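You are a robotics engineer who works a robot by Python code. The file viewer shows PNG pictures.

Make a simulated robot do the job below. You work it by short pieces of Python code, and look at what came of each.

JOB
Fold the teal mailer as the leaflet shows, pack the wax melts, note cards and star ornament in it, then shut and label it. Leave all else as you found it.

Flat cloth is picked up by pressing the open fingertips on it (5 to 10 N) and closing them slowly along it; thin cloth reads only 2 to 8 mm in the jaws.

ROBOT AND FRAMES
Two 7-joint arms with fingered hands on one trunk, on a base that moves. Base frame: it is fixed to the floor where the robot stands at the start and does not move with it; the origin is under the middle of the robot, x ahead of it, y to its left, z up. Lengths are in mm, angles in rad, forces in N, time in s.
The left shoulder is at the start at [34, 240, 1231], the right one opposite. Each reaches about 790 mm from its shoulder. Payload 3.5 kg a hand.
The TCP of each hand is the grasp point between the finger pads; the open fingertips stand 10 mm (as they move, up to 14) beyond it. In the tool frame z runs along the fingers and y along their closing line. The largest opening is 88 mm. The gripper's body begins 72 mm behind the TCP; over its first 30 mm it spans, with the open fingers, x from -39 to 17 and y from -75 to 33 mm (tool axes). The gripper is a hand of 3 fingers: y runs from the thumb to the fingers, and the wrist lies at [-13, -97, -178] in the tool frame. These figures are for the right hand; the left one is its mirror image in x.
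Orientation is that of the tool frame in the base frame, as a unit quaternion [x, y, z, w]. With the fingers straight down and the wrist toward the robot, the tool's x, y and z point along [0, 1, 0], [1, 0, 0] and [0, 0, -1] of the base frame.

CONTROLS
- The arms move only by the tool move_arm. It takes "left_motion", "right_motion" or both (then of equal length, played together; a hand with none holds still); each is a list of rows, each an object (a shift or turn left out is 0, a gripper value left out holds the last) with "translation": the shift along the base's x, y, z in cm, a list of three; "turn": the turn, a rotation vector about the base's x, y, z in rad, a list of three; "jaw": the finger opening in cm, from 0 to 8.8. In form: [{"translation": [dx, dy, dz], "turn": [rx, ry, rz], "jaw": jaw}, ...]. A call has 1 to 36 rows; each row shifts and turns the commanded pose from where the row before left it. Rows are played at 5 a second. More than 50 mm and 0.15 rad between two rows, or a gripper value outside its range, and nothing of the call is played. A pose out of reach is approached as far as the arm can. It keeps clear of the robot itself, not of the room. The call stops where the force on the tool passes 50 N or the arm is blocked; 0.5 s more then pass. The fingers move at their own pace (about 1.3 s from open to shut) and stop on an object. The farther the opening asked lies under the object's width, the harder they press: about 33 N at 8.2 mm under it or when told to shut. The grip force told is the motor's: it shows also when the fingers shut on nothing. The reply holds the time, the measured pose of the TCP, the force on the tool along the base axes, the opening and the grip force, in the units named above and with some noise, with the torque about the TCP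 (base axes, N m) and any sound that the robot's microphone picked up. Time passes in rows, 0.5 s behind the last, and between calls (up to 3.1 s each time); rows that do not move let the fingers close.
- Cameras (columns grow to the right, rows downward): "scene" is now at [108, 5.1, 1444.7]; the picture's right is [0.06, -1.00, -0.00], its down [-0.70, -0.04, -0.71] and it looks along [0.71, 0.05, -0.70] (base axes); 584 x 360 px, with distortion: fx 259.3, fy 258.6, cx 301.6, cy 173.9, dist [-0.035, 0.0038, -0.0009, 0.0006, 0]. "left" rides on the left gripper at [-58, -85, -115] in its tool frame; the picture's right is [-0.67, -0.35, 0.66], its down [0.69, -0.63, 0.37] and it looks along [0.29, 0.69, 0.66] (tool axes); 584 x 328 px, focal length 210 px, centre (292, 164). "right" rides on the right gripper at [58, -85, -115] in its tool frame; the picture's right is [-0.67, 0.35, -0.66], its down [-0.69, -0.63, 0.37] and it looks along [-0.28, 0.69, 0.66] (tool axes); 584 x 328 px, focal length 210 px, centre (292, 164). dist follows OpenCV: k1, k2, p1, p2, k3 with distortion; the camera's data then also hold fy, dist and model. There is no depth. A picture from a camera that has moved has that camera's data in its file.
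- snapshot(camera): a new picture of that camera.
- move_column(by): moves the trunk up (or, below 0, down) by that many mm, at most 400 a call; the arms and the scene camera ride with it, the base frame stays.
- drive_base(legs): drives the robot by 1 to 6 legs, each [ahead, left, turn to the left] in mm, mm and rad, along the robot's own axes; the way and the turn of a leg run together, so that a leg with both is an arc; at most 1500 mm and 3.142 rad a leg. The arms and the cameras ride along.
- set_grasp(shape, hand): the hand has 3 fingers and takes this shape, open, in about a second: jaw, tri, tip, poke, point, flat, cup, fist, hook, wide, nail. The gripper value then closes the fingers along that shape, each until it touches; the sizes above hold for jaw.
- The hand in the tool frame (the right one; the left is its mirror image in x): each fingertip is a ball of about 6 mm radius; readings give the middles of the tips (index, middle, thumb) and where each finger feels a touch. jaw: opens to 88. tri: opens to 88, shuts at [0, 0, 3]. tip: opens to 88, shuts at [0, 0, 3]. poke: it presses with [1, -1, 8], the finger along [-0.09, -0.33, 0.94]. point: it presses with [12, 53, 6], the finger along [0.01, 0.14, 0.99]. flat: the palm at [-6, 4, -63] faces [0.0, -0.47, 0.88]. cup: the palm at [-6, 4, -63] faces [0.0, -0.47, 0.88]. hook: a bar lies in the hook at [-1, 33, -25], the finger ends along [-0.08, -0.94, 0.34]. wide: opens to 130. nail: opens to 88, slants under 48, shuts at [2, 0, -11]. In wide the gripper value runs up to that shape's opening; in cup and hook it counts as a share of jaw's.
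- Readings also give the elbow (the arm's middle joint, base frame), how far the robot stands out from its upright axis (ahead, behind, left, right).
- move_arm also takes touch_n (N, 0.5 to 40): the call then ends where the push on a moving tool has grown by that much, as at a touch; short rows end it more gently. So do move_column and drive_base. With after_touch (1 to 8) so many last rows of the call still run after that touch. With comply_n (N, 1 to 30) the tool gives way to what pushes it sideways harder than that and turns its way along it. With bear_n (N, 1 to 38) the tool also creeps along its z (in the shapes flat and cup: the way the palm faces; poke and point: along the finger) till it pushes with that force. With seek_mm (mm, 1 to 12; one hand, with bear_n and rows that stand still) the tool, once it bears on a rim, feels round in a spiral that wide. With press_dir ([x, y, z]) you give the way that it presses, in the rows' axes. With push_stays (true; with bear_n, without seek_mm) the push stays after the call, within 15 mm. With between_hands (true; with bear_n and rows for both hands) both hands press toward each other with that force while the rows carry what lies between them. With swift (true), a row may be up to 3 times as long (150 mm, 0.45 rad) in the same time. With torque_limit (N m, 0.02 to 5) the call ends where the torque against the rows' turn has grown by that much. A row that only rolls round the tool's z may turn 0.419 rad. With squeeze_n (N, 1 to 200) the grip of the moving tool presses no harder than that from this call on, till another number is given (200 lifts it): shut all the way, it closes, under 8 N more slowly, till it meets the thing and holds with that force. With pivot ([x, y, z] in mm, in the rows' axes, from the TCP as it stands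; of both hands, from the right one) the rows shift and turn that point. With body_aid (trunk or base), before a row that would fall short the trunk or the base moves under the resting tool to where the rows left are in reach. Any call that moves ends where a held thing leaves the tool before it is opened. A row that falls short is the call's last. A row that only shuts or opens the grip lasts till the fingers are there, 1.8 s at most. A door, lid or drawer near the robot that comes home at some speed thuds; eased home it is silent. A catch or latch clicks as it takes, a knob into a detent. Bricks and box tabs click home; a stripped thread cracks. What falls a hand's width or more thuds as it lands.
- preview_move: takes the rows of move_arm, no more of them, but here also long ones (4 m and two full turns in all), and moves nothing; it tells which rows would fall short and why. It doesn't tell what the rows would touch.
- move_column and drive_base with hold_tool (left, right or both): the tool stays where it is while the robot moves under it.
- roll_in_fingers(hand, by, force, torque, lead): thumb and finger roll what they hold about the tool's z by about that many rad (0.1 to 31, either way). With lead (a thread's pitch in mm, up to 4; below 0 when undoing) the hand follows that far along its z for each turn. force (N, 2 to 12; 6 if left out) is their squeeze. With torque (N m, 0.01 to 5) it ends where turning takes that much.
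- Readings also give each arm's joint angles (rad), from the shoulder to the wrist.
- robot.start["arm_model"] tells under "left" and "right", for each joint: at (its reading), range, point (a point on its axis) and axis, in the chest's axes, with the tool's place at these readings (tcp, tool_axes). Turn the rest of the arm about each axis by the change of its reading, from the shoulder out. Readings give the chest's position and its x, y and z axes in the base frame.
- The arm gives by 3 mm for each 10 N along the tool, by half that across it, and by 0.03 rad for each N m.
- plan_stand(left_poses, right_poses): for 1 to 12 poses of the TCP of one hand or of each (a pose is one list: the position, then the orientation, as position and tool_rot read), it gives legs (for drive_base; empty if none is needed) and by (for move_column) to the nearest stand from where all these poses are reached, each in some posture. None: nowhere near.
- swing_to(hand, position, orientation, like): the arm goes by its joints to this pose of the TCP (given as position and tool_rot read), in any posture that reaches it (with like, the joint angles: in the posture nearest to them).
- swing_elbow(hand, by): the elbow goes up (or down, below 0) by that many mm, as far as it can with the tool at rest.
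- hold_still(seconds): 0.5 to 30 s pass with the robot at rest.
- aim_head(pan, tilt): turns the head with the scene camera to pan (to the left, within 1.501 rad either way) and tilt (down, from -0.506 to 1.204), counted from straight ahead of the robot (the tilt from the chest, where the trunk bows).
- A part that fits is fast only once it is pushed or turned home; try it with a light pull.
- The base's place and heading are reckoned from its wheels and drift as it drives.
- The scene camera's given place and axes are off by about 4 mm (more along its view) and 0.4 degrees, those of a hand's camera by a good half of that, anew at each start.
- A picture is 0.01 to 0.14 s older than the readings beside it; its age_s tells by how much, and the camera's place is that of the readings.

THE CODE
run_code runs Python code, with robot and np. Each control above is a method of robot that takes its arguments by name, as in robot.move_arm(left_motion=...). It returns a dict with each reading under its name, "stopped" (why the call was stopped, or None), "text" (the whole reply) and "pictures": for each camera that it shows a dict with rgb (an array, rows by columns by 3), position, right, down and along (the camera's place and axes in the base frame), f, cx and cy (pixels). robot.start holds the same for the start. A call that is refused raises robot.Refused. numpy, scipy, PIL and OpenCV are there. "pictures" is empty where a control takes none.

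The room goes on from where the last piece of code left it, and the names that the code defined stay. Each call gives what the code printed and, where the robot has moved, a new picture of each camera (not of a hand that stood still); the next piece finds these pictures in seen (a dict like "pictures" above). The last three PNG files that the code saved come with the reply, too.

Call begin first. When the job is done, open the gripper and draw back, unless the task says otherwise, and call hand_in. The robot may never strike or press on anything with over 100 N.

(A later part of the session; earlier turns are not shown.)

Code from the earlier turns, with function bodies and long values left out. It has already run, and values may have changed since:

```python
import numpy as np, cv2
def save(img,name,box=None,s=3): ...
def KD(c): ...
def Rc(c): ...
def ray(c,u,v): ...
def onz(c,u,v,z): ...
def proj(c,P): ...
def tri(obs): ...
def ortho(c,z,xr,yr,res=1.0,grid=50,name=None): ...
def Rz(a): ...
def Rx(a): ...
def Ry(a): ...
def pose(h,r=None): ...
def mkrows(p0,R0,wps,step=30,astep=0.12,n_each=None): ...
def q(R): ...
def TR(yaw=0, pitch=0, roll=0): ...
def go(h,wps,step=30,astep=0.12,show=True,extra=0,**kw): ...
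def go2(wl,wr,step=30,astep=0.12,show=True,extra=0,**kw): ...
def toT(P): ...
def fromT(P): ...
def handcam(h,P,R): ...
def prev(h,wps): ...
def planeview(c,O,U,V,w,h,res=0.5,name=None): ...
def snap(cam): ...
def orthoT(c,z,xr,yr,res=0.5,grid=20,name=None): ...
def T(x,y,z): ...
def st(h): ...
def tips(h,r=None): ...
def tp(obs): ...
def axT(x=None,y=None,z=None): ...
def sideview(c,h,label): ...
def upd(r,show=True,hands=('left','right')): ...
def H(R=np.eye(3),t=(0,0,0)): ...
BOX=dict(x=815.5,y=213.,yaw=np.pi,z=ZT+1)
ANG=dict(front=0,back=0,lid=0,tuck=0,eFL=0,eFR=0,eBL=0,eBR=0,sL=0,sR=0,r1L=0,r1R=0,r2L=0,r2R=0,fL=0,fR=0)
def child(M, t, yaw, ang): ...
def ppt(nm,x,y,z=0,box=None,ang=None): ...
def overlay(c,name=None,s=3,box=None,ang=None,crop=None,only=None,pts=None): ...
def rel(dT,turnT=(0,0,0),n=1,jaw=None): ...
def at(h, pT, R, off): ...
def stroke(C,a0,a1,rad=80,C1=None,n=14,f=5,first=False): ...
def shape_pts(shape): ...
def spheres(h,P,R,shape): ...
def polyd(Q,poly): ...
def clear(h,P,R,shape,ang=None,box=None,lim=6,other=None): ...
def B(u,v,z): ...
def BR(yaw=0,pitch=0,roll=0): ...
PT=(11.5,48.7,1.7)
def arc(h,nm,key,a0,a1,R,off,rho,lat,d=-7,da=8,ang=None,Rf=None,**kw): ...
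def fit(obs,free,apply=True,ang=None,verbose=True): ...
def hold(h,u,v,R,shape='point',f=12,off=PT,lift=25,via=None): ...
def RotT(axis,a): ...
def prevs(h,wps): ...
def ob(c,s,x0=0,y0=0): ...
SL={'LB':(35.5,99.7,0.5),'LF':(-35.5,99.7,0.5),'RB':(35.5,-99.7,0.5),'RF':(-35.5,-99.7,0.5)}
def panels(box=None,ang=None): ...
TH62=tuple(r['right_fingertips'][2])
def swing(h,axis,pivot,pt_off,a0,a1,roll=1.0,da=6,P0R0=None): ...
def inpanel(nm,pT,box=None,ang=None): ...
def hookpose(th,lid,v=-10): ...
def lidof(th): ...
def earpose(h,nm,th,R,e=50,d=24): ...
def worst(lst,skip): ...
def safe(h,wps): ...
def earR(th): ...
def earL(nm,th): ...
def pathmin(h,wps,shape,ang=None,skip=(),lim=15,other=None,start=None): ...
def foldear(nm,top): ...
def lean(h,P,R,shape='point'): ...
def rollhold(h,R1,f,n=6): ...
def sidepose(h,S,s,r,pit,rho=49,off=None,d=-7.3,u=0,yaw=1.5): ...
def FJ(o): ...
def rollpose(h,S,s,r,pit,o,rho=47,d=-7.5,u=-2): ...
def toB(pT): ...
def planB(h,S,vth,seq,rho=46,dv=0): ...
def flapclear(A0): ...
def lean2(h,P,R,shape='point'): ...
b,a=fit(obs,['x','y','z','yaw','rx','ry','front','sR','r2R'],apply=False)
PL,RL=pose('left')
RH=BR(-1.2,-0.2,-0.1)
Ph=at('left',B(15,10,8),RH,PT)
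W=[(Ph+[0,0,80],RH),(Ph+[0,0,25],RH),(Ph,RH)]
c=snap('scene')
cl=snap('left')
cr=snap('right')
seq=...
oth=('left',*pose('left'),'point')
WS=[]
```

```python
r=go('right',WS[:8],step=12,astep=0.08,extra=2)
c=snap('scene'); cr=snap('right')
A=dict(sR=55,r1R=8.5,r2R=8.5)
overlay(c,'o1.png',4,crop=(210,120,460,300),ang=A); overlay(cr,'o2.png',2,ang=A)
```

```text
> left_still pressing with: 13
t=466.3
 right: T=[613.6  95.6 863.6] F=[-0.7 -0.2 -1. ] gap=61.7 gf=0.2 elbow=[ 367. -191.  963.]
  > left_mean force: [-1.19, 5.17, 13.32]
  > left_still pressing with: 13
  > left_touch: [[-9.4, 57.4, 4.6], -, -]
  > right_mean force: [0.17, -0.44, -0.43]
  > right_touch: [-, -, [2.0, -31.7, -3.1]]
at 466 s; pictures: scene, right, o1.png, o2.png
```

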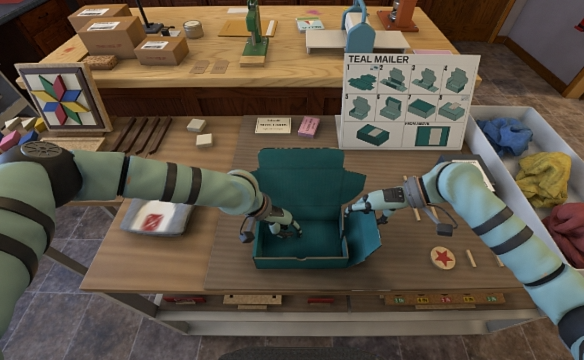

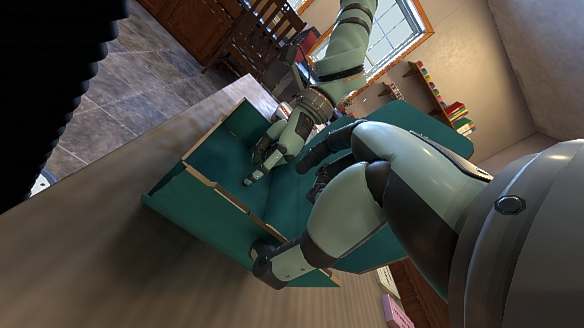

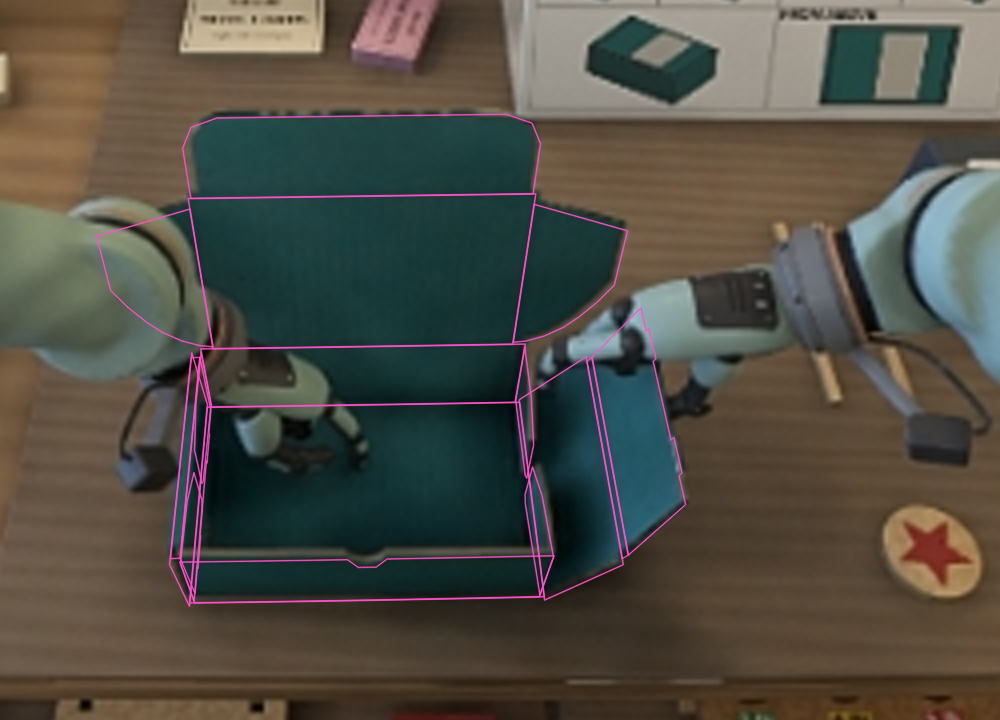

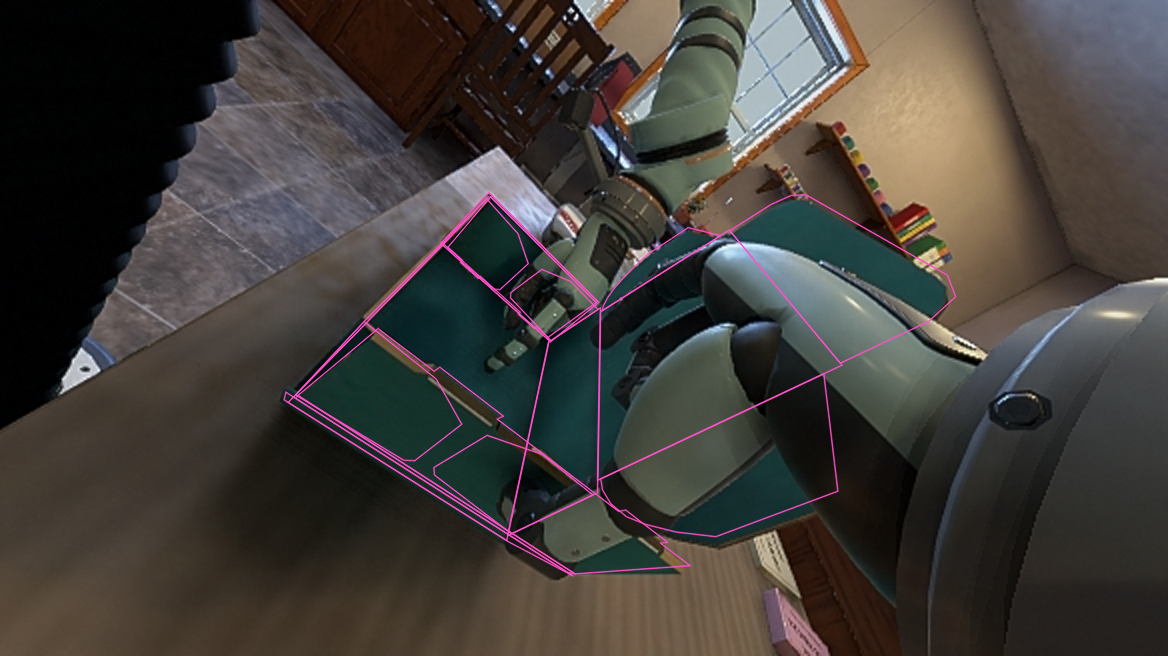

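```python
r=go('right',WS[8:],step=10,astep=0.08,extra=3)
c=snap('scene'); cr=snap('right')
A=dict(sR=89,r1R=16,r2R=16)
overlay(c,'o1.png',4,crop=(210,120,460,300),ang=A); overlay(cr,'o2.png',2,ang=A)
back=[]
for s,r_,p in [(88,18,.09),(76,14,.18),(62,8,.3),(48,0,.42)]:
    (P,R),A_=sidepose('right','R',s,r_,p,u=0); back.append((P,R,62))
Pe,Re=back[-1][:2]
ex=[(Pe+fromT([0,-12,18]),Re,62),(Pe+fromT([0,-15,60]),Re,62)]
print(prevs('right',back+ex)); print(pathmin('right',ex,('nail',62),dict(sR=56,r1R=3,r2R=3),start=(Pe,Re)))
```

```text
> left_still pressing with: 13
t=469.8
 right: T=[610.7 181.5 865.7] F=[ 0.7 -0.4  1. ] gap=62.6 gf=0.1 elbow=[ 440. -148.  987.]
  > left_mean force: [-0.53, 4.72, 13.14]
  > left_still pressing with: 13
  > left_touch: [[-9.4, 58.1, 4.6], -, -]
  > right_mean force: [0.22, -1.87, -0.13]
  > right_touch: [-, -, [-0.2, -33.5, 0.3]]
every row is in reach
{'r2R': ('mid2', 12.7, 0)}
at 470 s; pictures: scene, right, left, o1.png, o2.png
```

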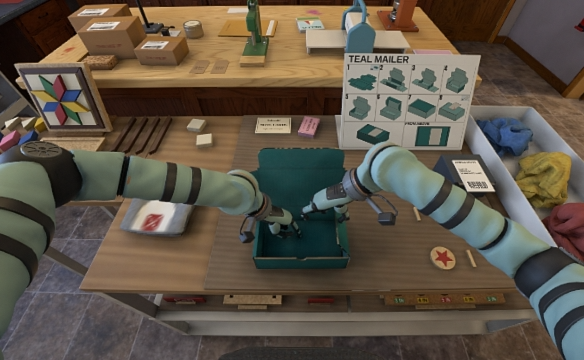

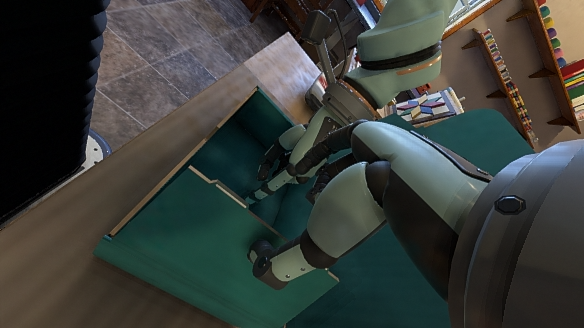

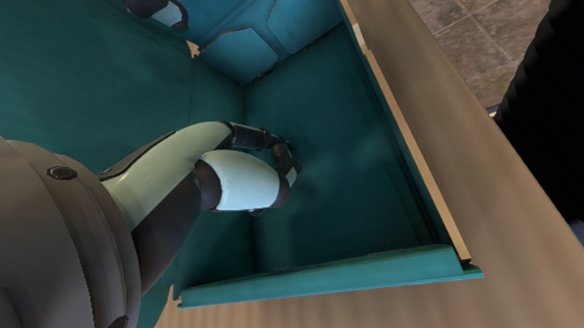

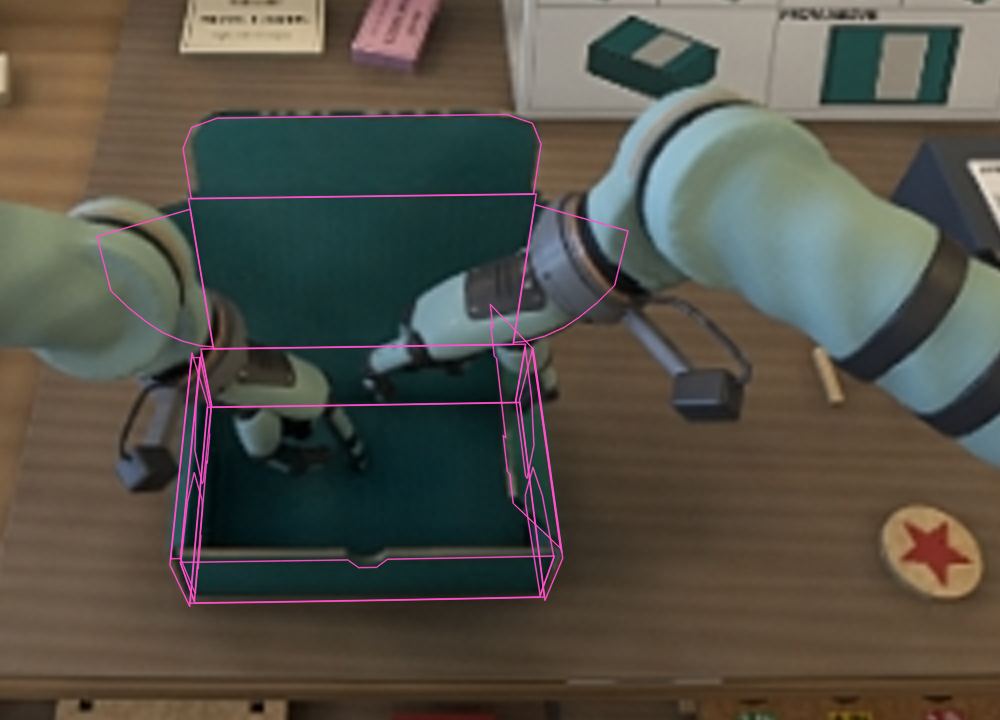

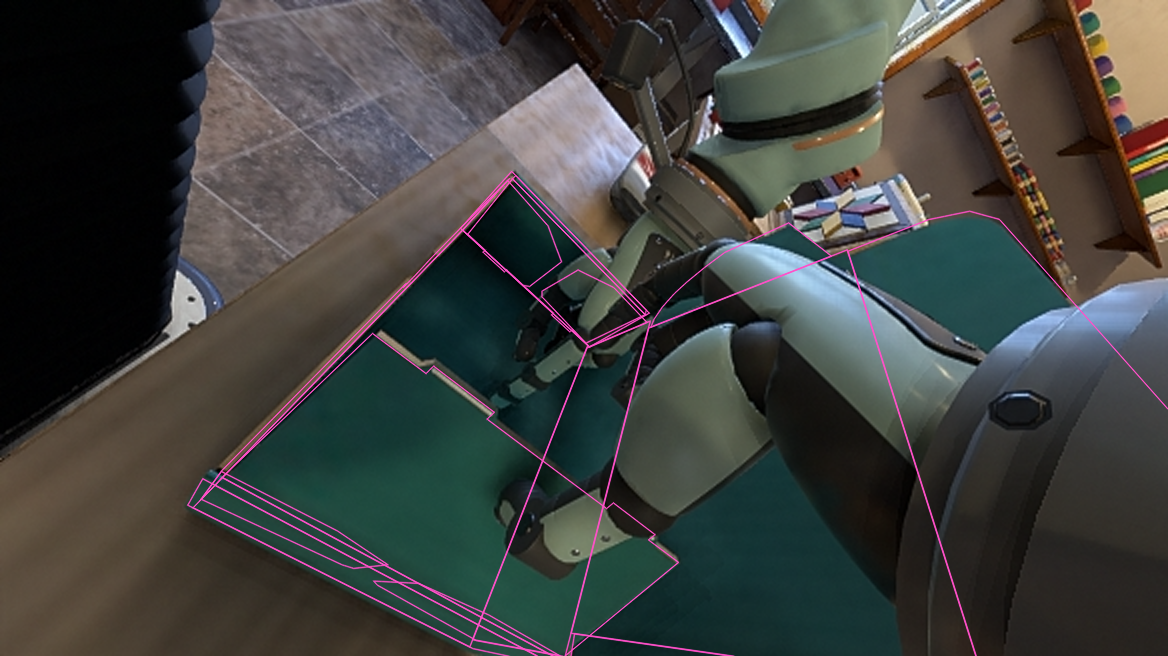

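```python
r=go('right',back+ex,step=15,astep=0.1)
upd(robot.set_grasp(shape='jaw',hand='right'),False)
r=upd(robot.move_arm(right_motion=[{'jaw':5.6}]),False)
c=snap('scene'); cr=snap('right')
A=dict(sR=56,r1R=3,r2R=3)
overlay(c,'o1.png',4,crop=(210,120,460,300),ang=A); overlay(cr,'o2.png',2,ang=A)
seq=[(46,4,.55),(56,6,.55),(66,12,.5),(76,16,.5),(86,18,.5),(90,28,.5),(90,40,.5),(90,52,.5),(90,64,.5),(90,77,.5),(90,90,.5),(90,100,.48),(90,110,.48)]
oth=('left',*pose('left'),'point')
WR=[]
for s,r_,p in seq:
    (P,R),A_=rollpose('right','R',s,r_,p,56)
    WR.append((P,R,56)); print(s,r_,toB(toT(P+R@np.array(FJ(56)))).round(1),toB(toT(P+R@np.array([0,-34.7,3]))).round(1),clear('right',P,R,('jaw',56),A_,lim=3,other=oth))
print(prevs('right',WR)); print(toB(toT(pose('right')[0])))
```

```text
> left_still pressing with: 13
t=473.4
 right: T=[615.3  55.7 905.9] F=[-0.1 -0.5 -0.1] gap=62.0 gf=0.0 elbow=[ 357. -227.  989.]
  > left_still pressing with: 13
  > left_touch: [[-10.0, 58.1, 4.0], -, -]
  > left_still pressing with: 13
  > left_still pressing with: 13
46 4 [  -2.  -191.3   83. ] [  -5.2 -249.4   47.4] [('r2R', 'idx2', -0.8), ('r2R', 'idx3', -0.8), ('r2R', 'mid2', -5.9), ('r2R', 'mid3', -5.9)]
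56 6 [  -2.  -174.4   97.6] [  -5.2 -232.5   61.9] [('r2R', 'idx2', 2.2), ('r2R', 'idx3', -0.1), ('r2R', 'mid2', -7.0), ('r2R', 'mid3', -7.0)]
66 12 [  -2.  -151.7  110. ] [  -5.2 -211.5   77.3] [('r2R', 'idx3', 0.1), ('r2R', 'mid2', -3.3), ('r2R', 'mid3', -3.3)]
76 16 [  -2.  -128.7  116.8] [  -5.2 -188.5   84.1] [('r2R', 'idx3', 0.2), ('r2R', 'mid2', 0.6), ('r2R', 'mid3', 0.2)]
86 18 [  -2.  -106.5  118.7] [  -5.2 -166.3   86. ] [('r2R', 'idx3', 0.4), ('r2R', 'mid3', 0.3)]
90 28 [ -2.  -89.7 116.4] [  -5.2 -149.5   83.7] [('r2R', 'idx3', 0.6), ('r2R', 'mid3', 0.4)]
90 40 [ -2.  -80.2 112. ] [  -5.2 -139.9   79.3] [('r2R', 'idx3', 0.8), ('r2R', 'mid3', 0.4)]
90 52 [ -2.  -71.7 105.8] [  -5.2 -131.5   73.1] [('r2R', 'idx3', 1.0), ('r2R', 'mid3', 0.5)]
90 64 [ -2.  -64.6  98. ] [  -5.2 -124.4   65.3] [('r2R', 'idx3', 1.1), ('r2R', 'mid3', 0.6)]
90 77 [ -2.  -59.   88.2] [  -5.2 -118.8   55.5] [('r2R', 'idx3', 1.2), ('r2R', 'mid3', 0.7)]
90 90 [ -2.  -55.6  77.4] [  -5.2 -115.4   44.7] [('sR', 'th3', 2.2), ('r2R', 'idx3', 1.3), ('r2R', 'mid3', 0.7)]
90 100 [ -2.  -54.7  68.8] [  -5.3 -115.1   37.3] [('sR', 'th3', 1.9), ('r2R', 'idx3', 1.3), ('r2R', 'mid3', 0.8)]
90 110 [ -2.  -55.3  60.1] [  -5.3 -115.7   28.6] [('sR', 'th3', 2.5), ('r2R', 'idx3', 1.3), ('r2R', 'mid3', 0.8)]
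every row is in reach
[   3.747 -172.621  156.7  ]
at 476 s; pictures: scene, right, o1.png, o2.png
```

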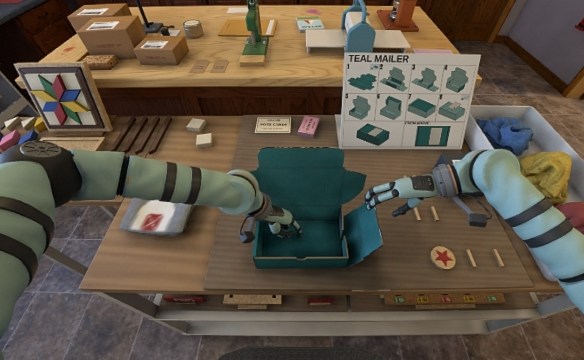

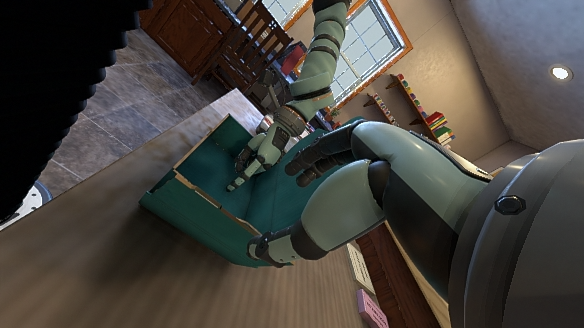

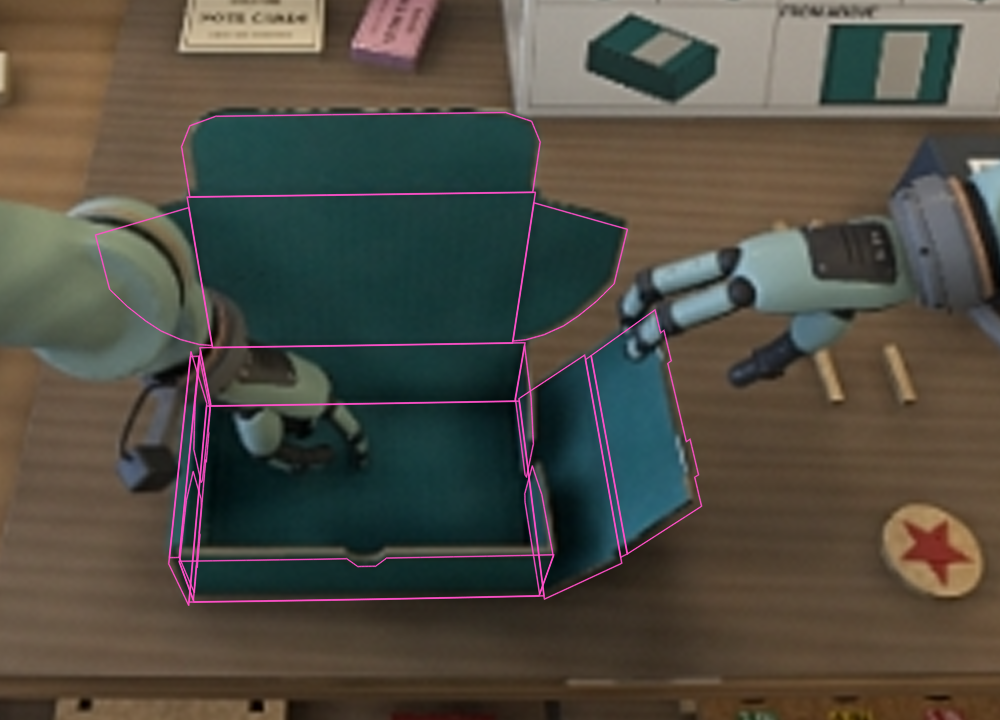

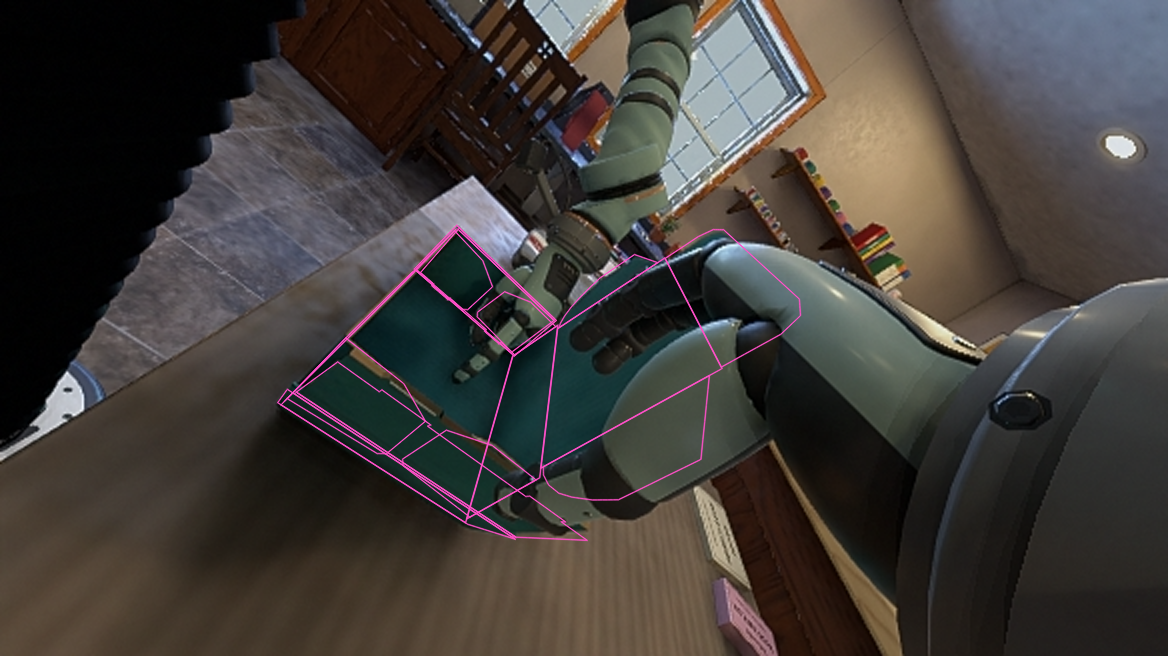

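```python
A=dict(sR=56,r1R=6.5,r2R=6.5)
P1,R1,_=WR[0]
app=[(T(*B(0,-228,150)),R1,56),(P1+fromT([0,-5,15]),R1,56),(P1,R1,56)]
print(pathmin('right',app,('jaw',56),A)); safe('right',app+WR)
r=go('right',app,step=20,show=False)
r=go('right',WR[1:8],step=12,astep=0.08,extra=2)
c=snap('scene'); cr=snap('right')
A=dict(sR=89,r1R=26,r2R=26)
overlay(c,'o1.png',4,crop=(210,120,460,300),ang=A); overlay(cr,'o2.png',2,ang=A)
```

```text
{}
  > left_still pressing with: 13
  > left_still pressing with: 13
  > left_still pressing with: 13
t=481.8
 right: T=[605.6 124.2 842.4] F=[-0.4 -1.7  1.3] gap=57.9 gf=0.0 elbow=[ 357. -170.  942.]
  > left_mean force: [0.17, 2.55, 14.0]
  > left_still pressing with: 13
  > left_touch: [[-9.4, 58.0, 3.8], -, -]
  > right_mean force: [-0.3, -2.21, 1.18]
  > right_touch: [[9.0, 37.7, 10.2], -, -]
at 482 s; pictures: scene, right, o1.png, o2.png
```

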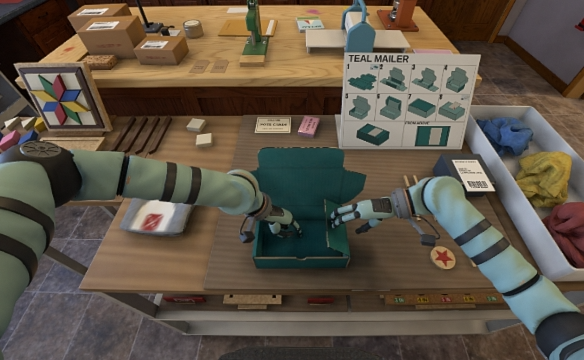

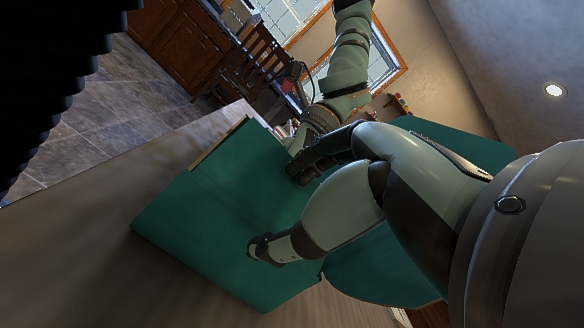

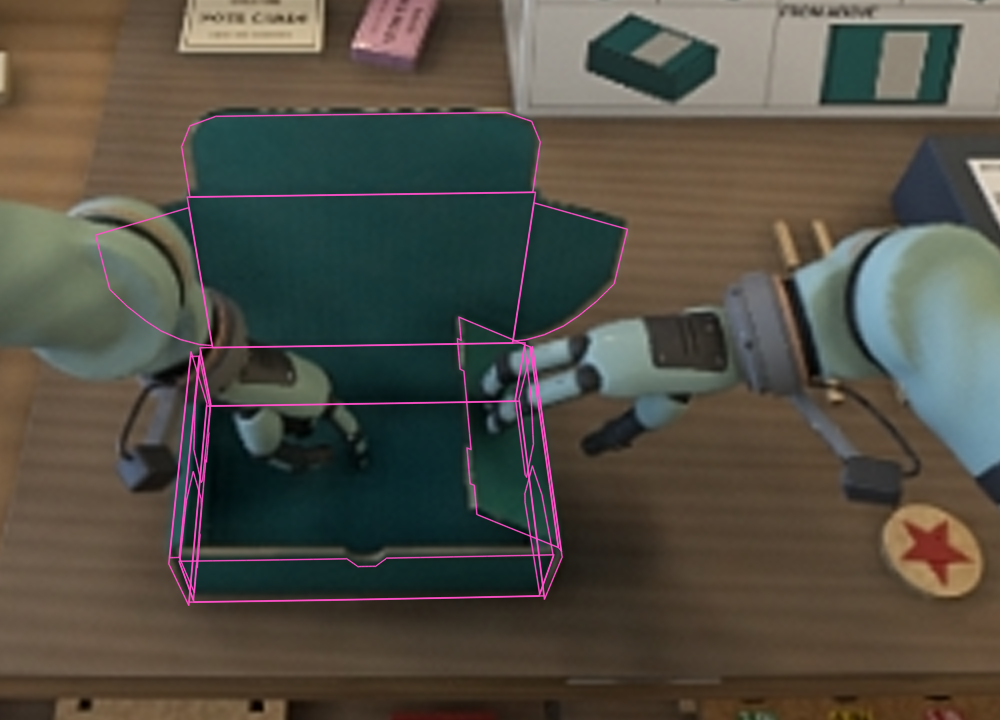

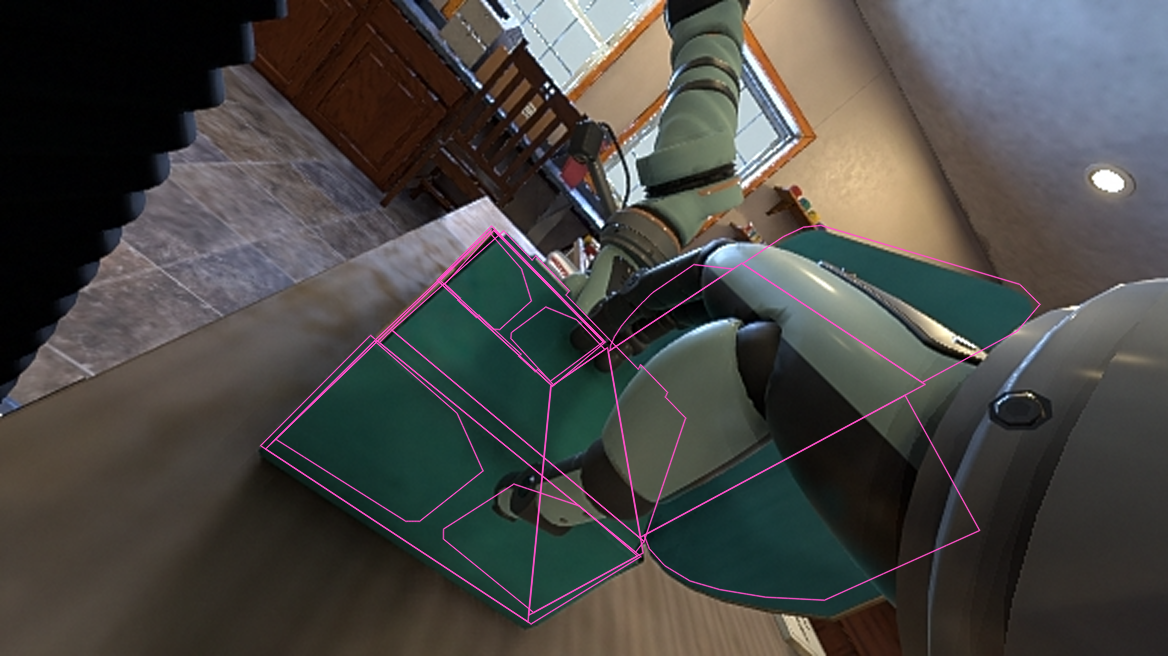

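```python
r=go('right',WR[8:],step=8,astep=0.08,extra=3)
c=snap('scene'); cr=snap('right'); cl=snap('left')
A=dict(sR=89,r1R=55,r2R=55)
overlay(c,'o1.png',4,crop=(210,120,460,300),ang=A); overlay(cr,'o2.png',2,ang=A); overlay(cl,'o.png',2,ang=A)
print(np.array([toB(t) for t in tips('right')]).round(1))
```

```text
> left_still pressing with: 13
t=484.9
 right: T=[604.9 143.3 795.2] F=[-0.1  1.2  1.7] gap=56.8 gf=0.1 elbow=[ 354. -149.  925.]
  > left_mean force: [0.46, 0.82, 12.39]
  > left_still pressing with: 13
  > left_touch: [[-9.7, 58.0, 4.3], -, -]
  > right_mean force: [0.76, -0.06, 1.86]
  > right_touch: [[5.1, 30.9, 7.3], [-9.9, 30.7, 7.0], -]
[[  -8.8  -53.5   59.2]
 [   4.5  -53.8   59.4]
 [  -5.9 -114.3   27.3]]
at 485 s; pictures: scene, right, o1.png, o2.png, o.png
```

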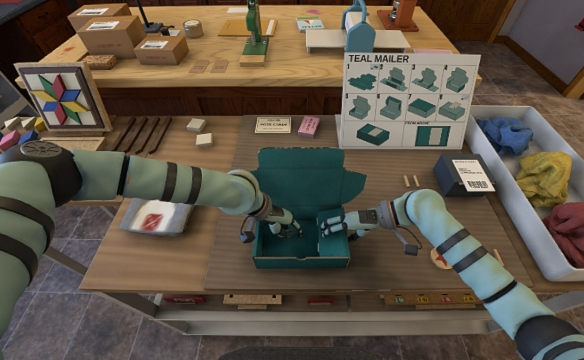

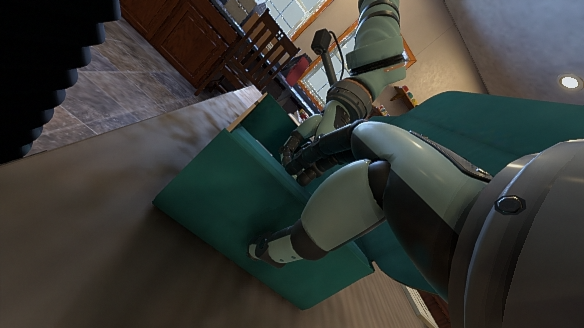

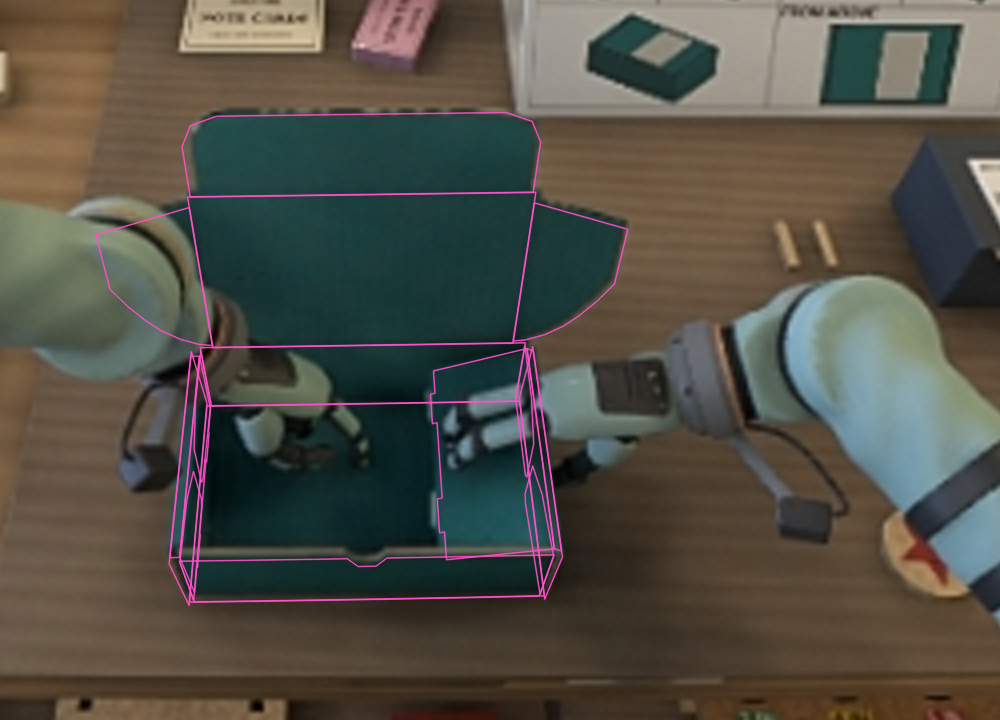

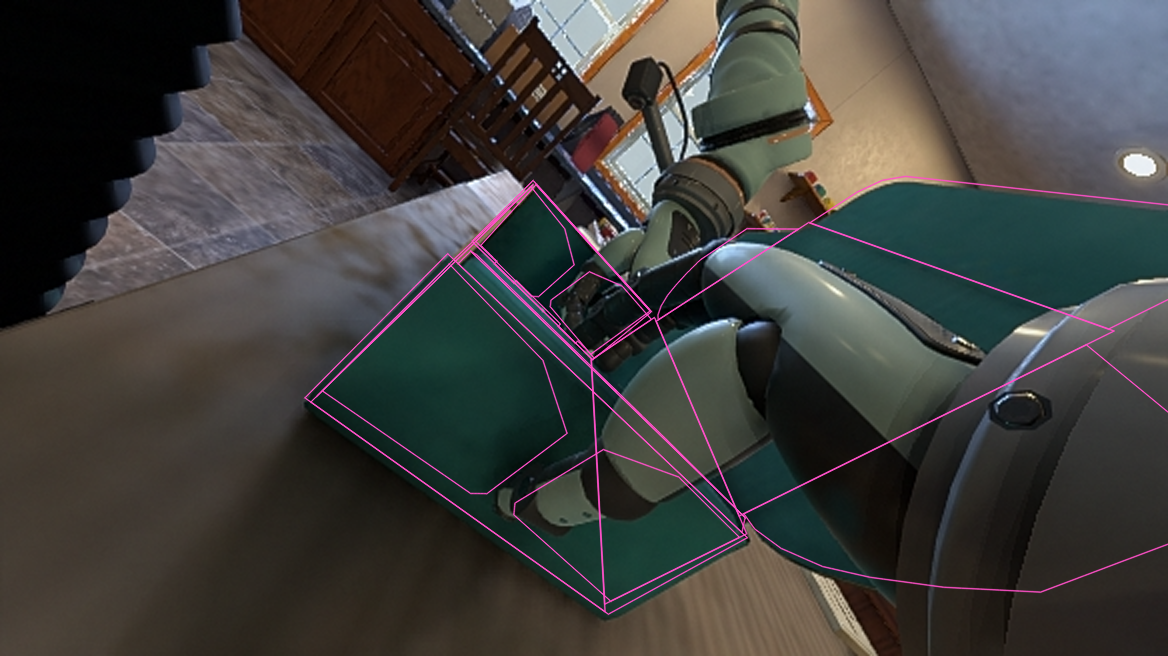

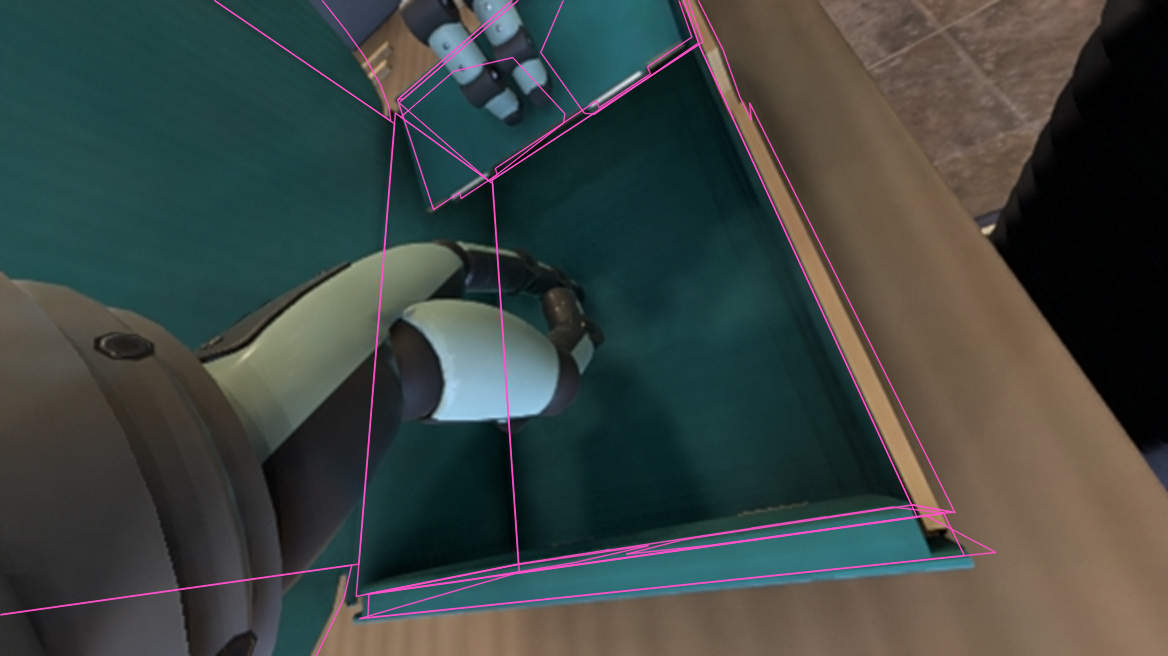

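```python
WB=planB('right','R',114.5,[(120,.36,52),(130,.27,47),(138,.2,42),(146,.14,37),(153,.1,32),(159,.06,27),(165,.03,22),(170,0,17)])
safe('right',WB)
oth=('left',*pose('left'),'point')
for (P,R,o_),r_ in zip(WB,(120,130,138,146,153,159,165,170)): print(r_,clear('right',P,R,('jaw',o_),dict(sR=90,r1R=r_/2,r2R=r_/2),lim=2,other=oth))
for w in WB[:5]:
    r=go('right',[w],step=8,astep=0.06,show=False,extra=1); print(toT(r['right_wrist_force']).round(1),r['right_finger_gap'],np.array([toB(t) for t in tips('right')]).round(1)[[0,2]].tolist(),r['stopped'])
cl=snap('left'); overlay(cl,'o.png',2,ang=dict(sR=89,r1R=76,r2R=76))
```

```text
120 0.36 52 finger [ -2.  -58.1  52.2] thumb [  -5.2 -118.2   29.6] shift 3.7
130 0.27 47 finger [ -2.  -61.5  44.5] thumb [  -5.2 -118.5   28.7] shift 4.0
138 0.2 42 finger [ -2.  -65.   38.8] thumb [  -5.1 -118.1   28. ] shift 3.6
146 0.14 37 finger [ -2.  -69.3  33.7] thumb [  -5.  -118.    26.8] shift 3.5
153 0.1 32 finger [ -2.  -73.6  29.7] thumb [  -4.9 -117.5   25.3] shift 3.0
159 0.06 27 finger [ -2.  -77.6  26.7] thumb [  -4.8 -116.7   24.4] shift 2.2
165 0.03 22 finger [ -2.  -81.9  24.2] thumb [  -4.7 -116.    23.2] shift 1.5
170 0 17 finger [ -2.  -85.6  22.5] thumb [  -4.6 -114.8   22.5] shift 0.3
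120 [('sR', 'th3', 1.1)]
130 [('sR', 'th3', 1.1)]
138 [('sR', 'th3', 1.0)]
146 [('sR', 'th3', 1.0)]
153 [('sR', 'th3', 1.0)]
159 [('sR', 'th3', 1.0)]
165 [('sR', 'th3', 1.1)]
170 [('sR', 'th3', 1.1), ('r2R', 'idx3', 1.5), ('r2R', 'mid3', 1.1)]
  > left_still pressing with: 13
  > left_still pressing with: 13
[-1.2 -1.   0.6] 49.5 [[-8.1, -56.8, 52.1], [-4.4, -113.5, 31.0]] None
  > left_still pressing with: 13
  > left_still pressing with: 13
[ 0.5 -1.   2.5] 44.3 [[-8.1, -58.3, 43.9], [-4.1, -112.1, 29.4]] None
  > left_still pressing with: 13
  > left_still pressing with: 13
[-0.   0.2  1.7] 38.9 [[-10.1, -62.2, 37.5], [-5.2, -113.0, 29.3]] None
  > left_still pressing with: 13
  > left_still pressing with: 13
[0.  0.8 1.4] 32.7 [[-8.6, -68.6, 32.9], [-4.5, -112.2, 27.7]] None
  > left_still pressing with: 13
  > left_still pressing with: 13
[-0.8  0.7  2.8] 32.4 [[-8.0, -69.0, 29.9], [-4.5, -113.9, 25.7]] None
at 490 s; pictures: scene, right, o.png
```

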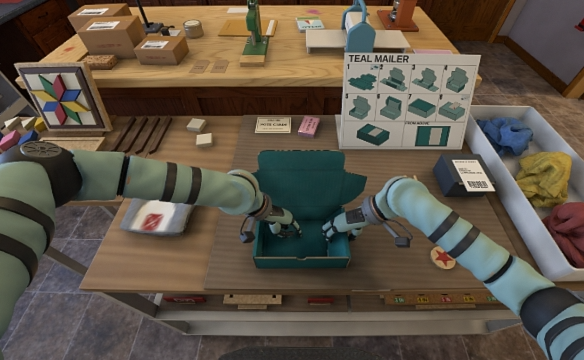

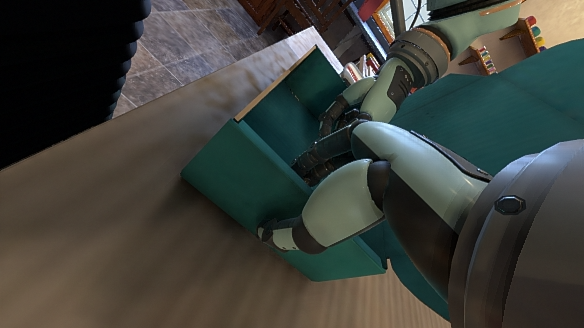

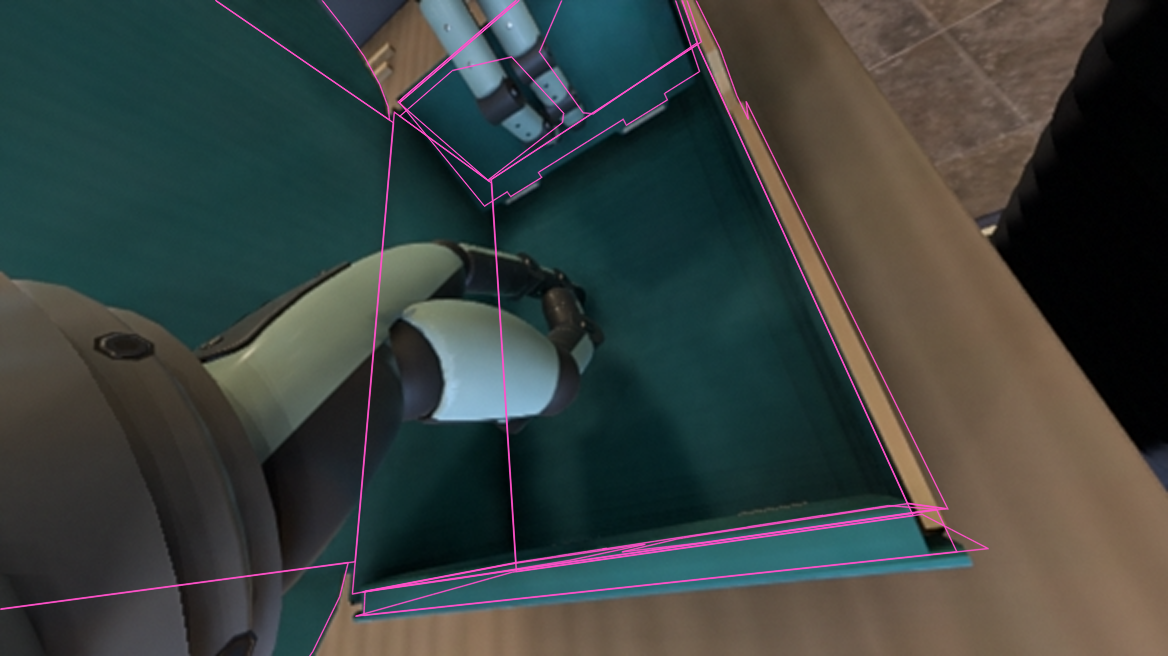

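```python
for w in WB[5:]:
    r=go('right',[w],step=8,astep=0.06,show=False,extra=1,squeeze_n=35); print(toT(r['right_wrist_force']).round(1),r['right_finger_gap'],r['right_gripper_force'],np.array([toB(t) for t in tips('right')]).round(1)[[0,2]].tolist(),r['stopped'])
r=upd(robot.move_arm(right_motion=rel([0,0,2])),False)
r=upd(robot.move_arm(right_motion=[{'jaw':0}]+[{}]*5,squeeze_n=35,comply_n=3))
print(np.array([toB(t) for t in tips('right')]).round(1))
cl=snap('left'); overlay(cl,'o.png',4,crop=(170,0,400,130),ang=dict(sR=90,r1R=90,r2R=90),only=['base'])
```

```text
> left_still pressing with: 13
  > left_still pressing with: 13
[-1.  -2.2  2. ] 22.0 4.8 [[-9.2, -80.1, 24.5], [-5.1, -111.9, 24.1]] None
  > left_still pressing with: 13
  > left_still pressing with: 13
[ 1.8 -0.1  1.4] 22.4 0.1 [[-10.3, -78.2, 24.1], [-6.2, -113.6, 23.8]] None
  > left_still pressing with: 13
  > left_still pressing with: 13
[-1.3  2.7  5. ] 20.3 17.1 [[-8.5, -83.7, 24.7], [-5.6, -111.2, 25.2]] None
  > left_still pressing with: 13
t=494.3
 left: T=[616.9 286.8 765.9] F=[-0.3  2.4 11.8] gap=0.2 gf=0.0 elbow=[ 526.  576. 1120.]
 right: T=[605.1 125.8 775.9] F=[-1.7 -3.3 -0.1] gap=11.5 gf=33.2 elbow=[ 401. -158.  957.]
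  > left_mean force: [0.45, 2.07, 13.71]
  > left_still pressing with: 13
  > left_touch: [[-8.2, 56.3, 4.2], -, -]
  > right_mean force: [-1.53, -2.47, -0.3]
  > right_touch: [[3.9, 5.9, 2.0], [-8.9, 6.2, 1.2], [0.2, -3.8, 0.2]]
[[  -9.5  -94.    25.6]
 [   4.7  -93.    25.7]
 [  -5.4 -109.2   26.9]]
at 494 s; pictures: scene, right, o.png
```

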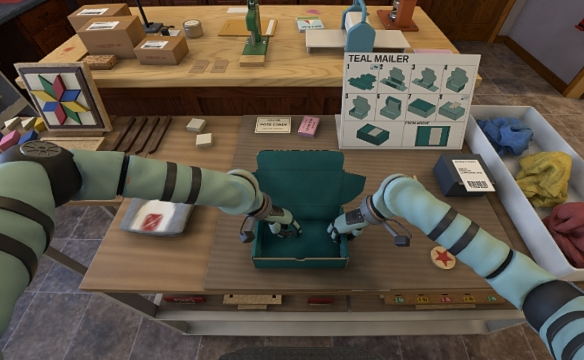

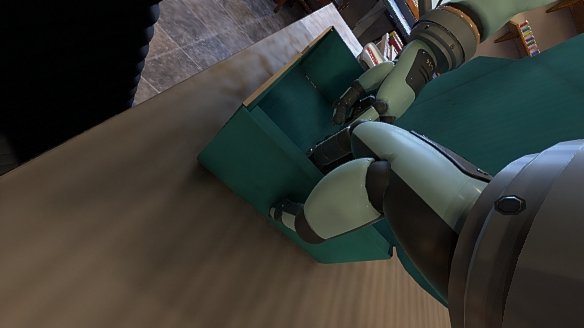

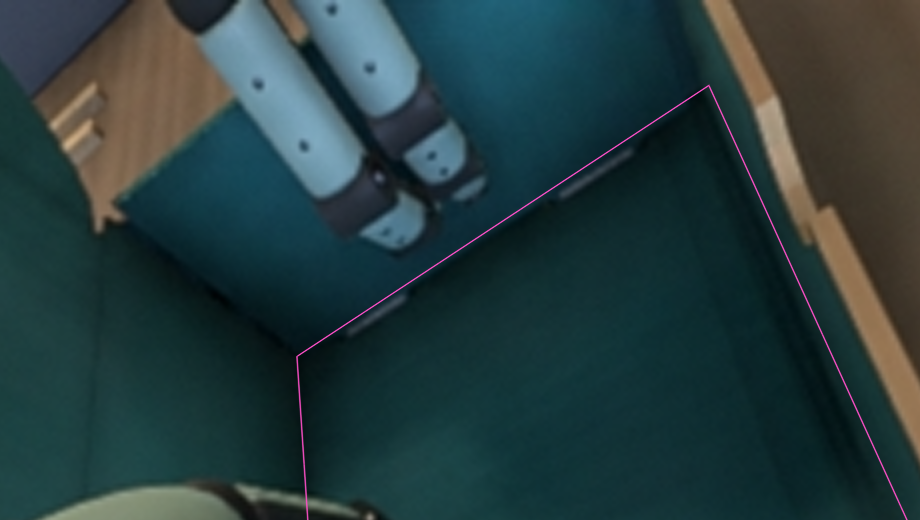

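```python
r=upd(robot.move_arm(right_motion=[{}]*10,bear_n=12,press_dir=[0,0,-1]))
print(np.array([toB(t) for t in tips('right')]).round(1))
cl=snap('left'); save(cl['rgb'],'o.png',(170,0,400,130),4)
```

```text
t=496.5
 left: T=[616.8 287.3 765.8] F=[ 0.9  3.8 13.7] gap=0.2 gf=0.0 elbow=[ 525.  576. 1116.]
 right: T=[606.  125.7 775.1] F=[-3.8 -7.2 11.9] gap=11.7 gf=33.2 elbow=[ 400. -159.  957.]
  > left_mean force: [1.38, 2.54, 12.94]
  > left_still pressing with: 13
  > left_touch: [[-8.2, 57.6, 4.1], -, -]
  > right_mean force: [-4.05, -5.03, 10.92]
  > right_touch: [[3.9, 4.8, 0.6], [-9.4, 5.7, 1.7], [-0.2, -4.1, 0.2]]
[[  -8.7  -94.5   25. ]
 [   5.5  -93.1   25. ]
 [  -4.6 -109.2   26.1]]
at 497 s; pictures: scene, o.png
```

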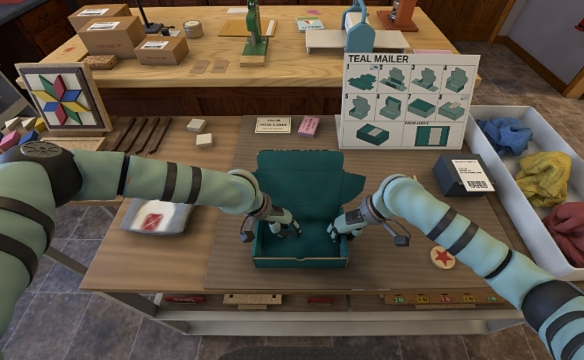

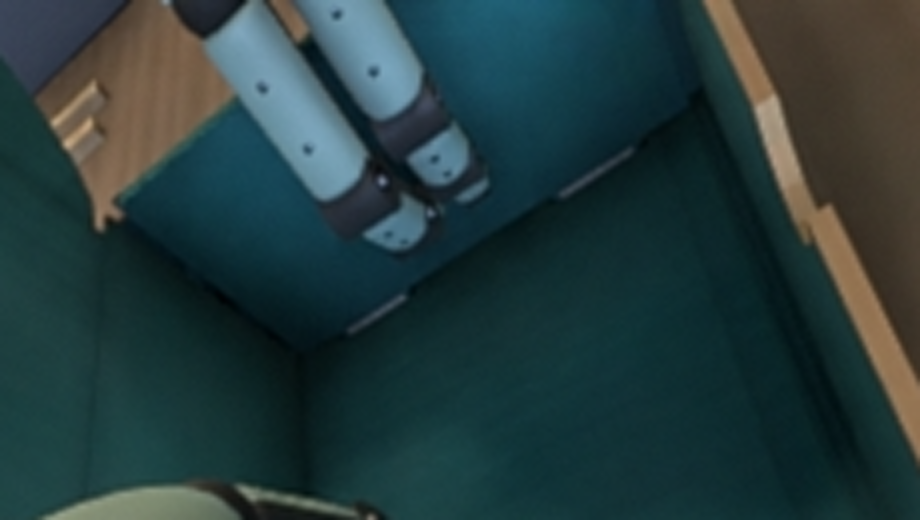

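```python
r=upd(robot.move_arm(right_motion=rel([-0.6,-1.2,2.0],turnT=(0,0,0.05),n=2)+[{}]*4))
print(r['right_fingertips'])
cl=snap('left'); save(cl['rgb'],'o.png',(200,10,360,110),6)
for sl in SL: print(sl)
```

```text
t=497.8
 left: T=[617.  287.4 765.5] F=[-1.   2.5 12.8] gap=80.5 gf=0.0 elbow=[ 525.  576. 1116.]
 right: T=[605.7 125.4 775.5] F=[ 1.3 -2.6  6.3] gap=11.6 gf=32.5 elbow=[ 400. -161.  957.]
  > left_mean force: [0.91, 2.67, 12.95]
  > left_still pressing with: 13
  > left_touch: [[-8.9, 57.7, 3.8], -, -]
  > right_mean force: [-0.02, -2.36, 6.34]
  > right_touch: [[4.0, 6.9, 1.5], [-9.1, 6.2, 0.7], [-0.1, -4.1, 0.6]]
[[3.7, 9.3, 2.2], [-9.5, 9.7, 1.1], [0.2, -6.7, 0.0]]
LB
LF
RB
RF
at 498 s; pictures: scene, left, o.png
```

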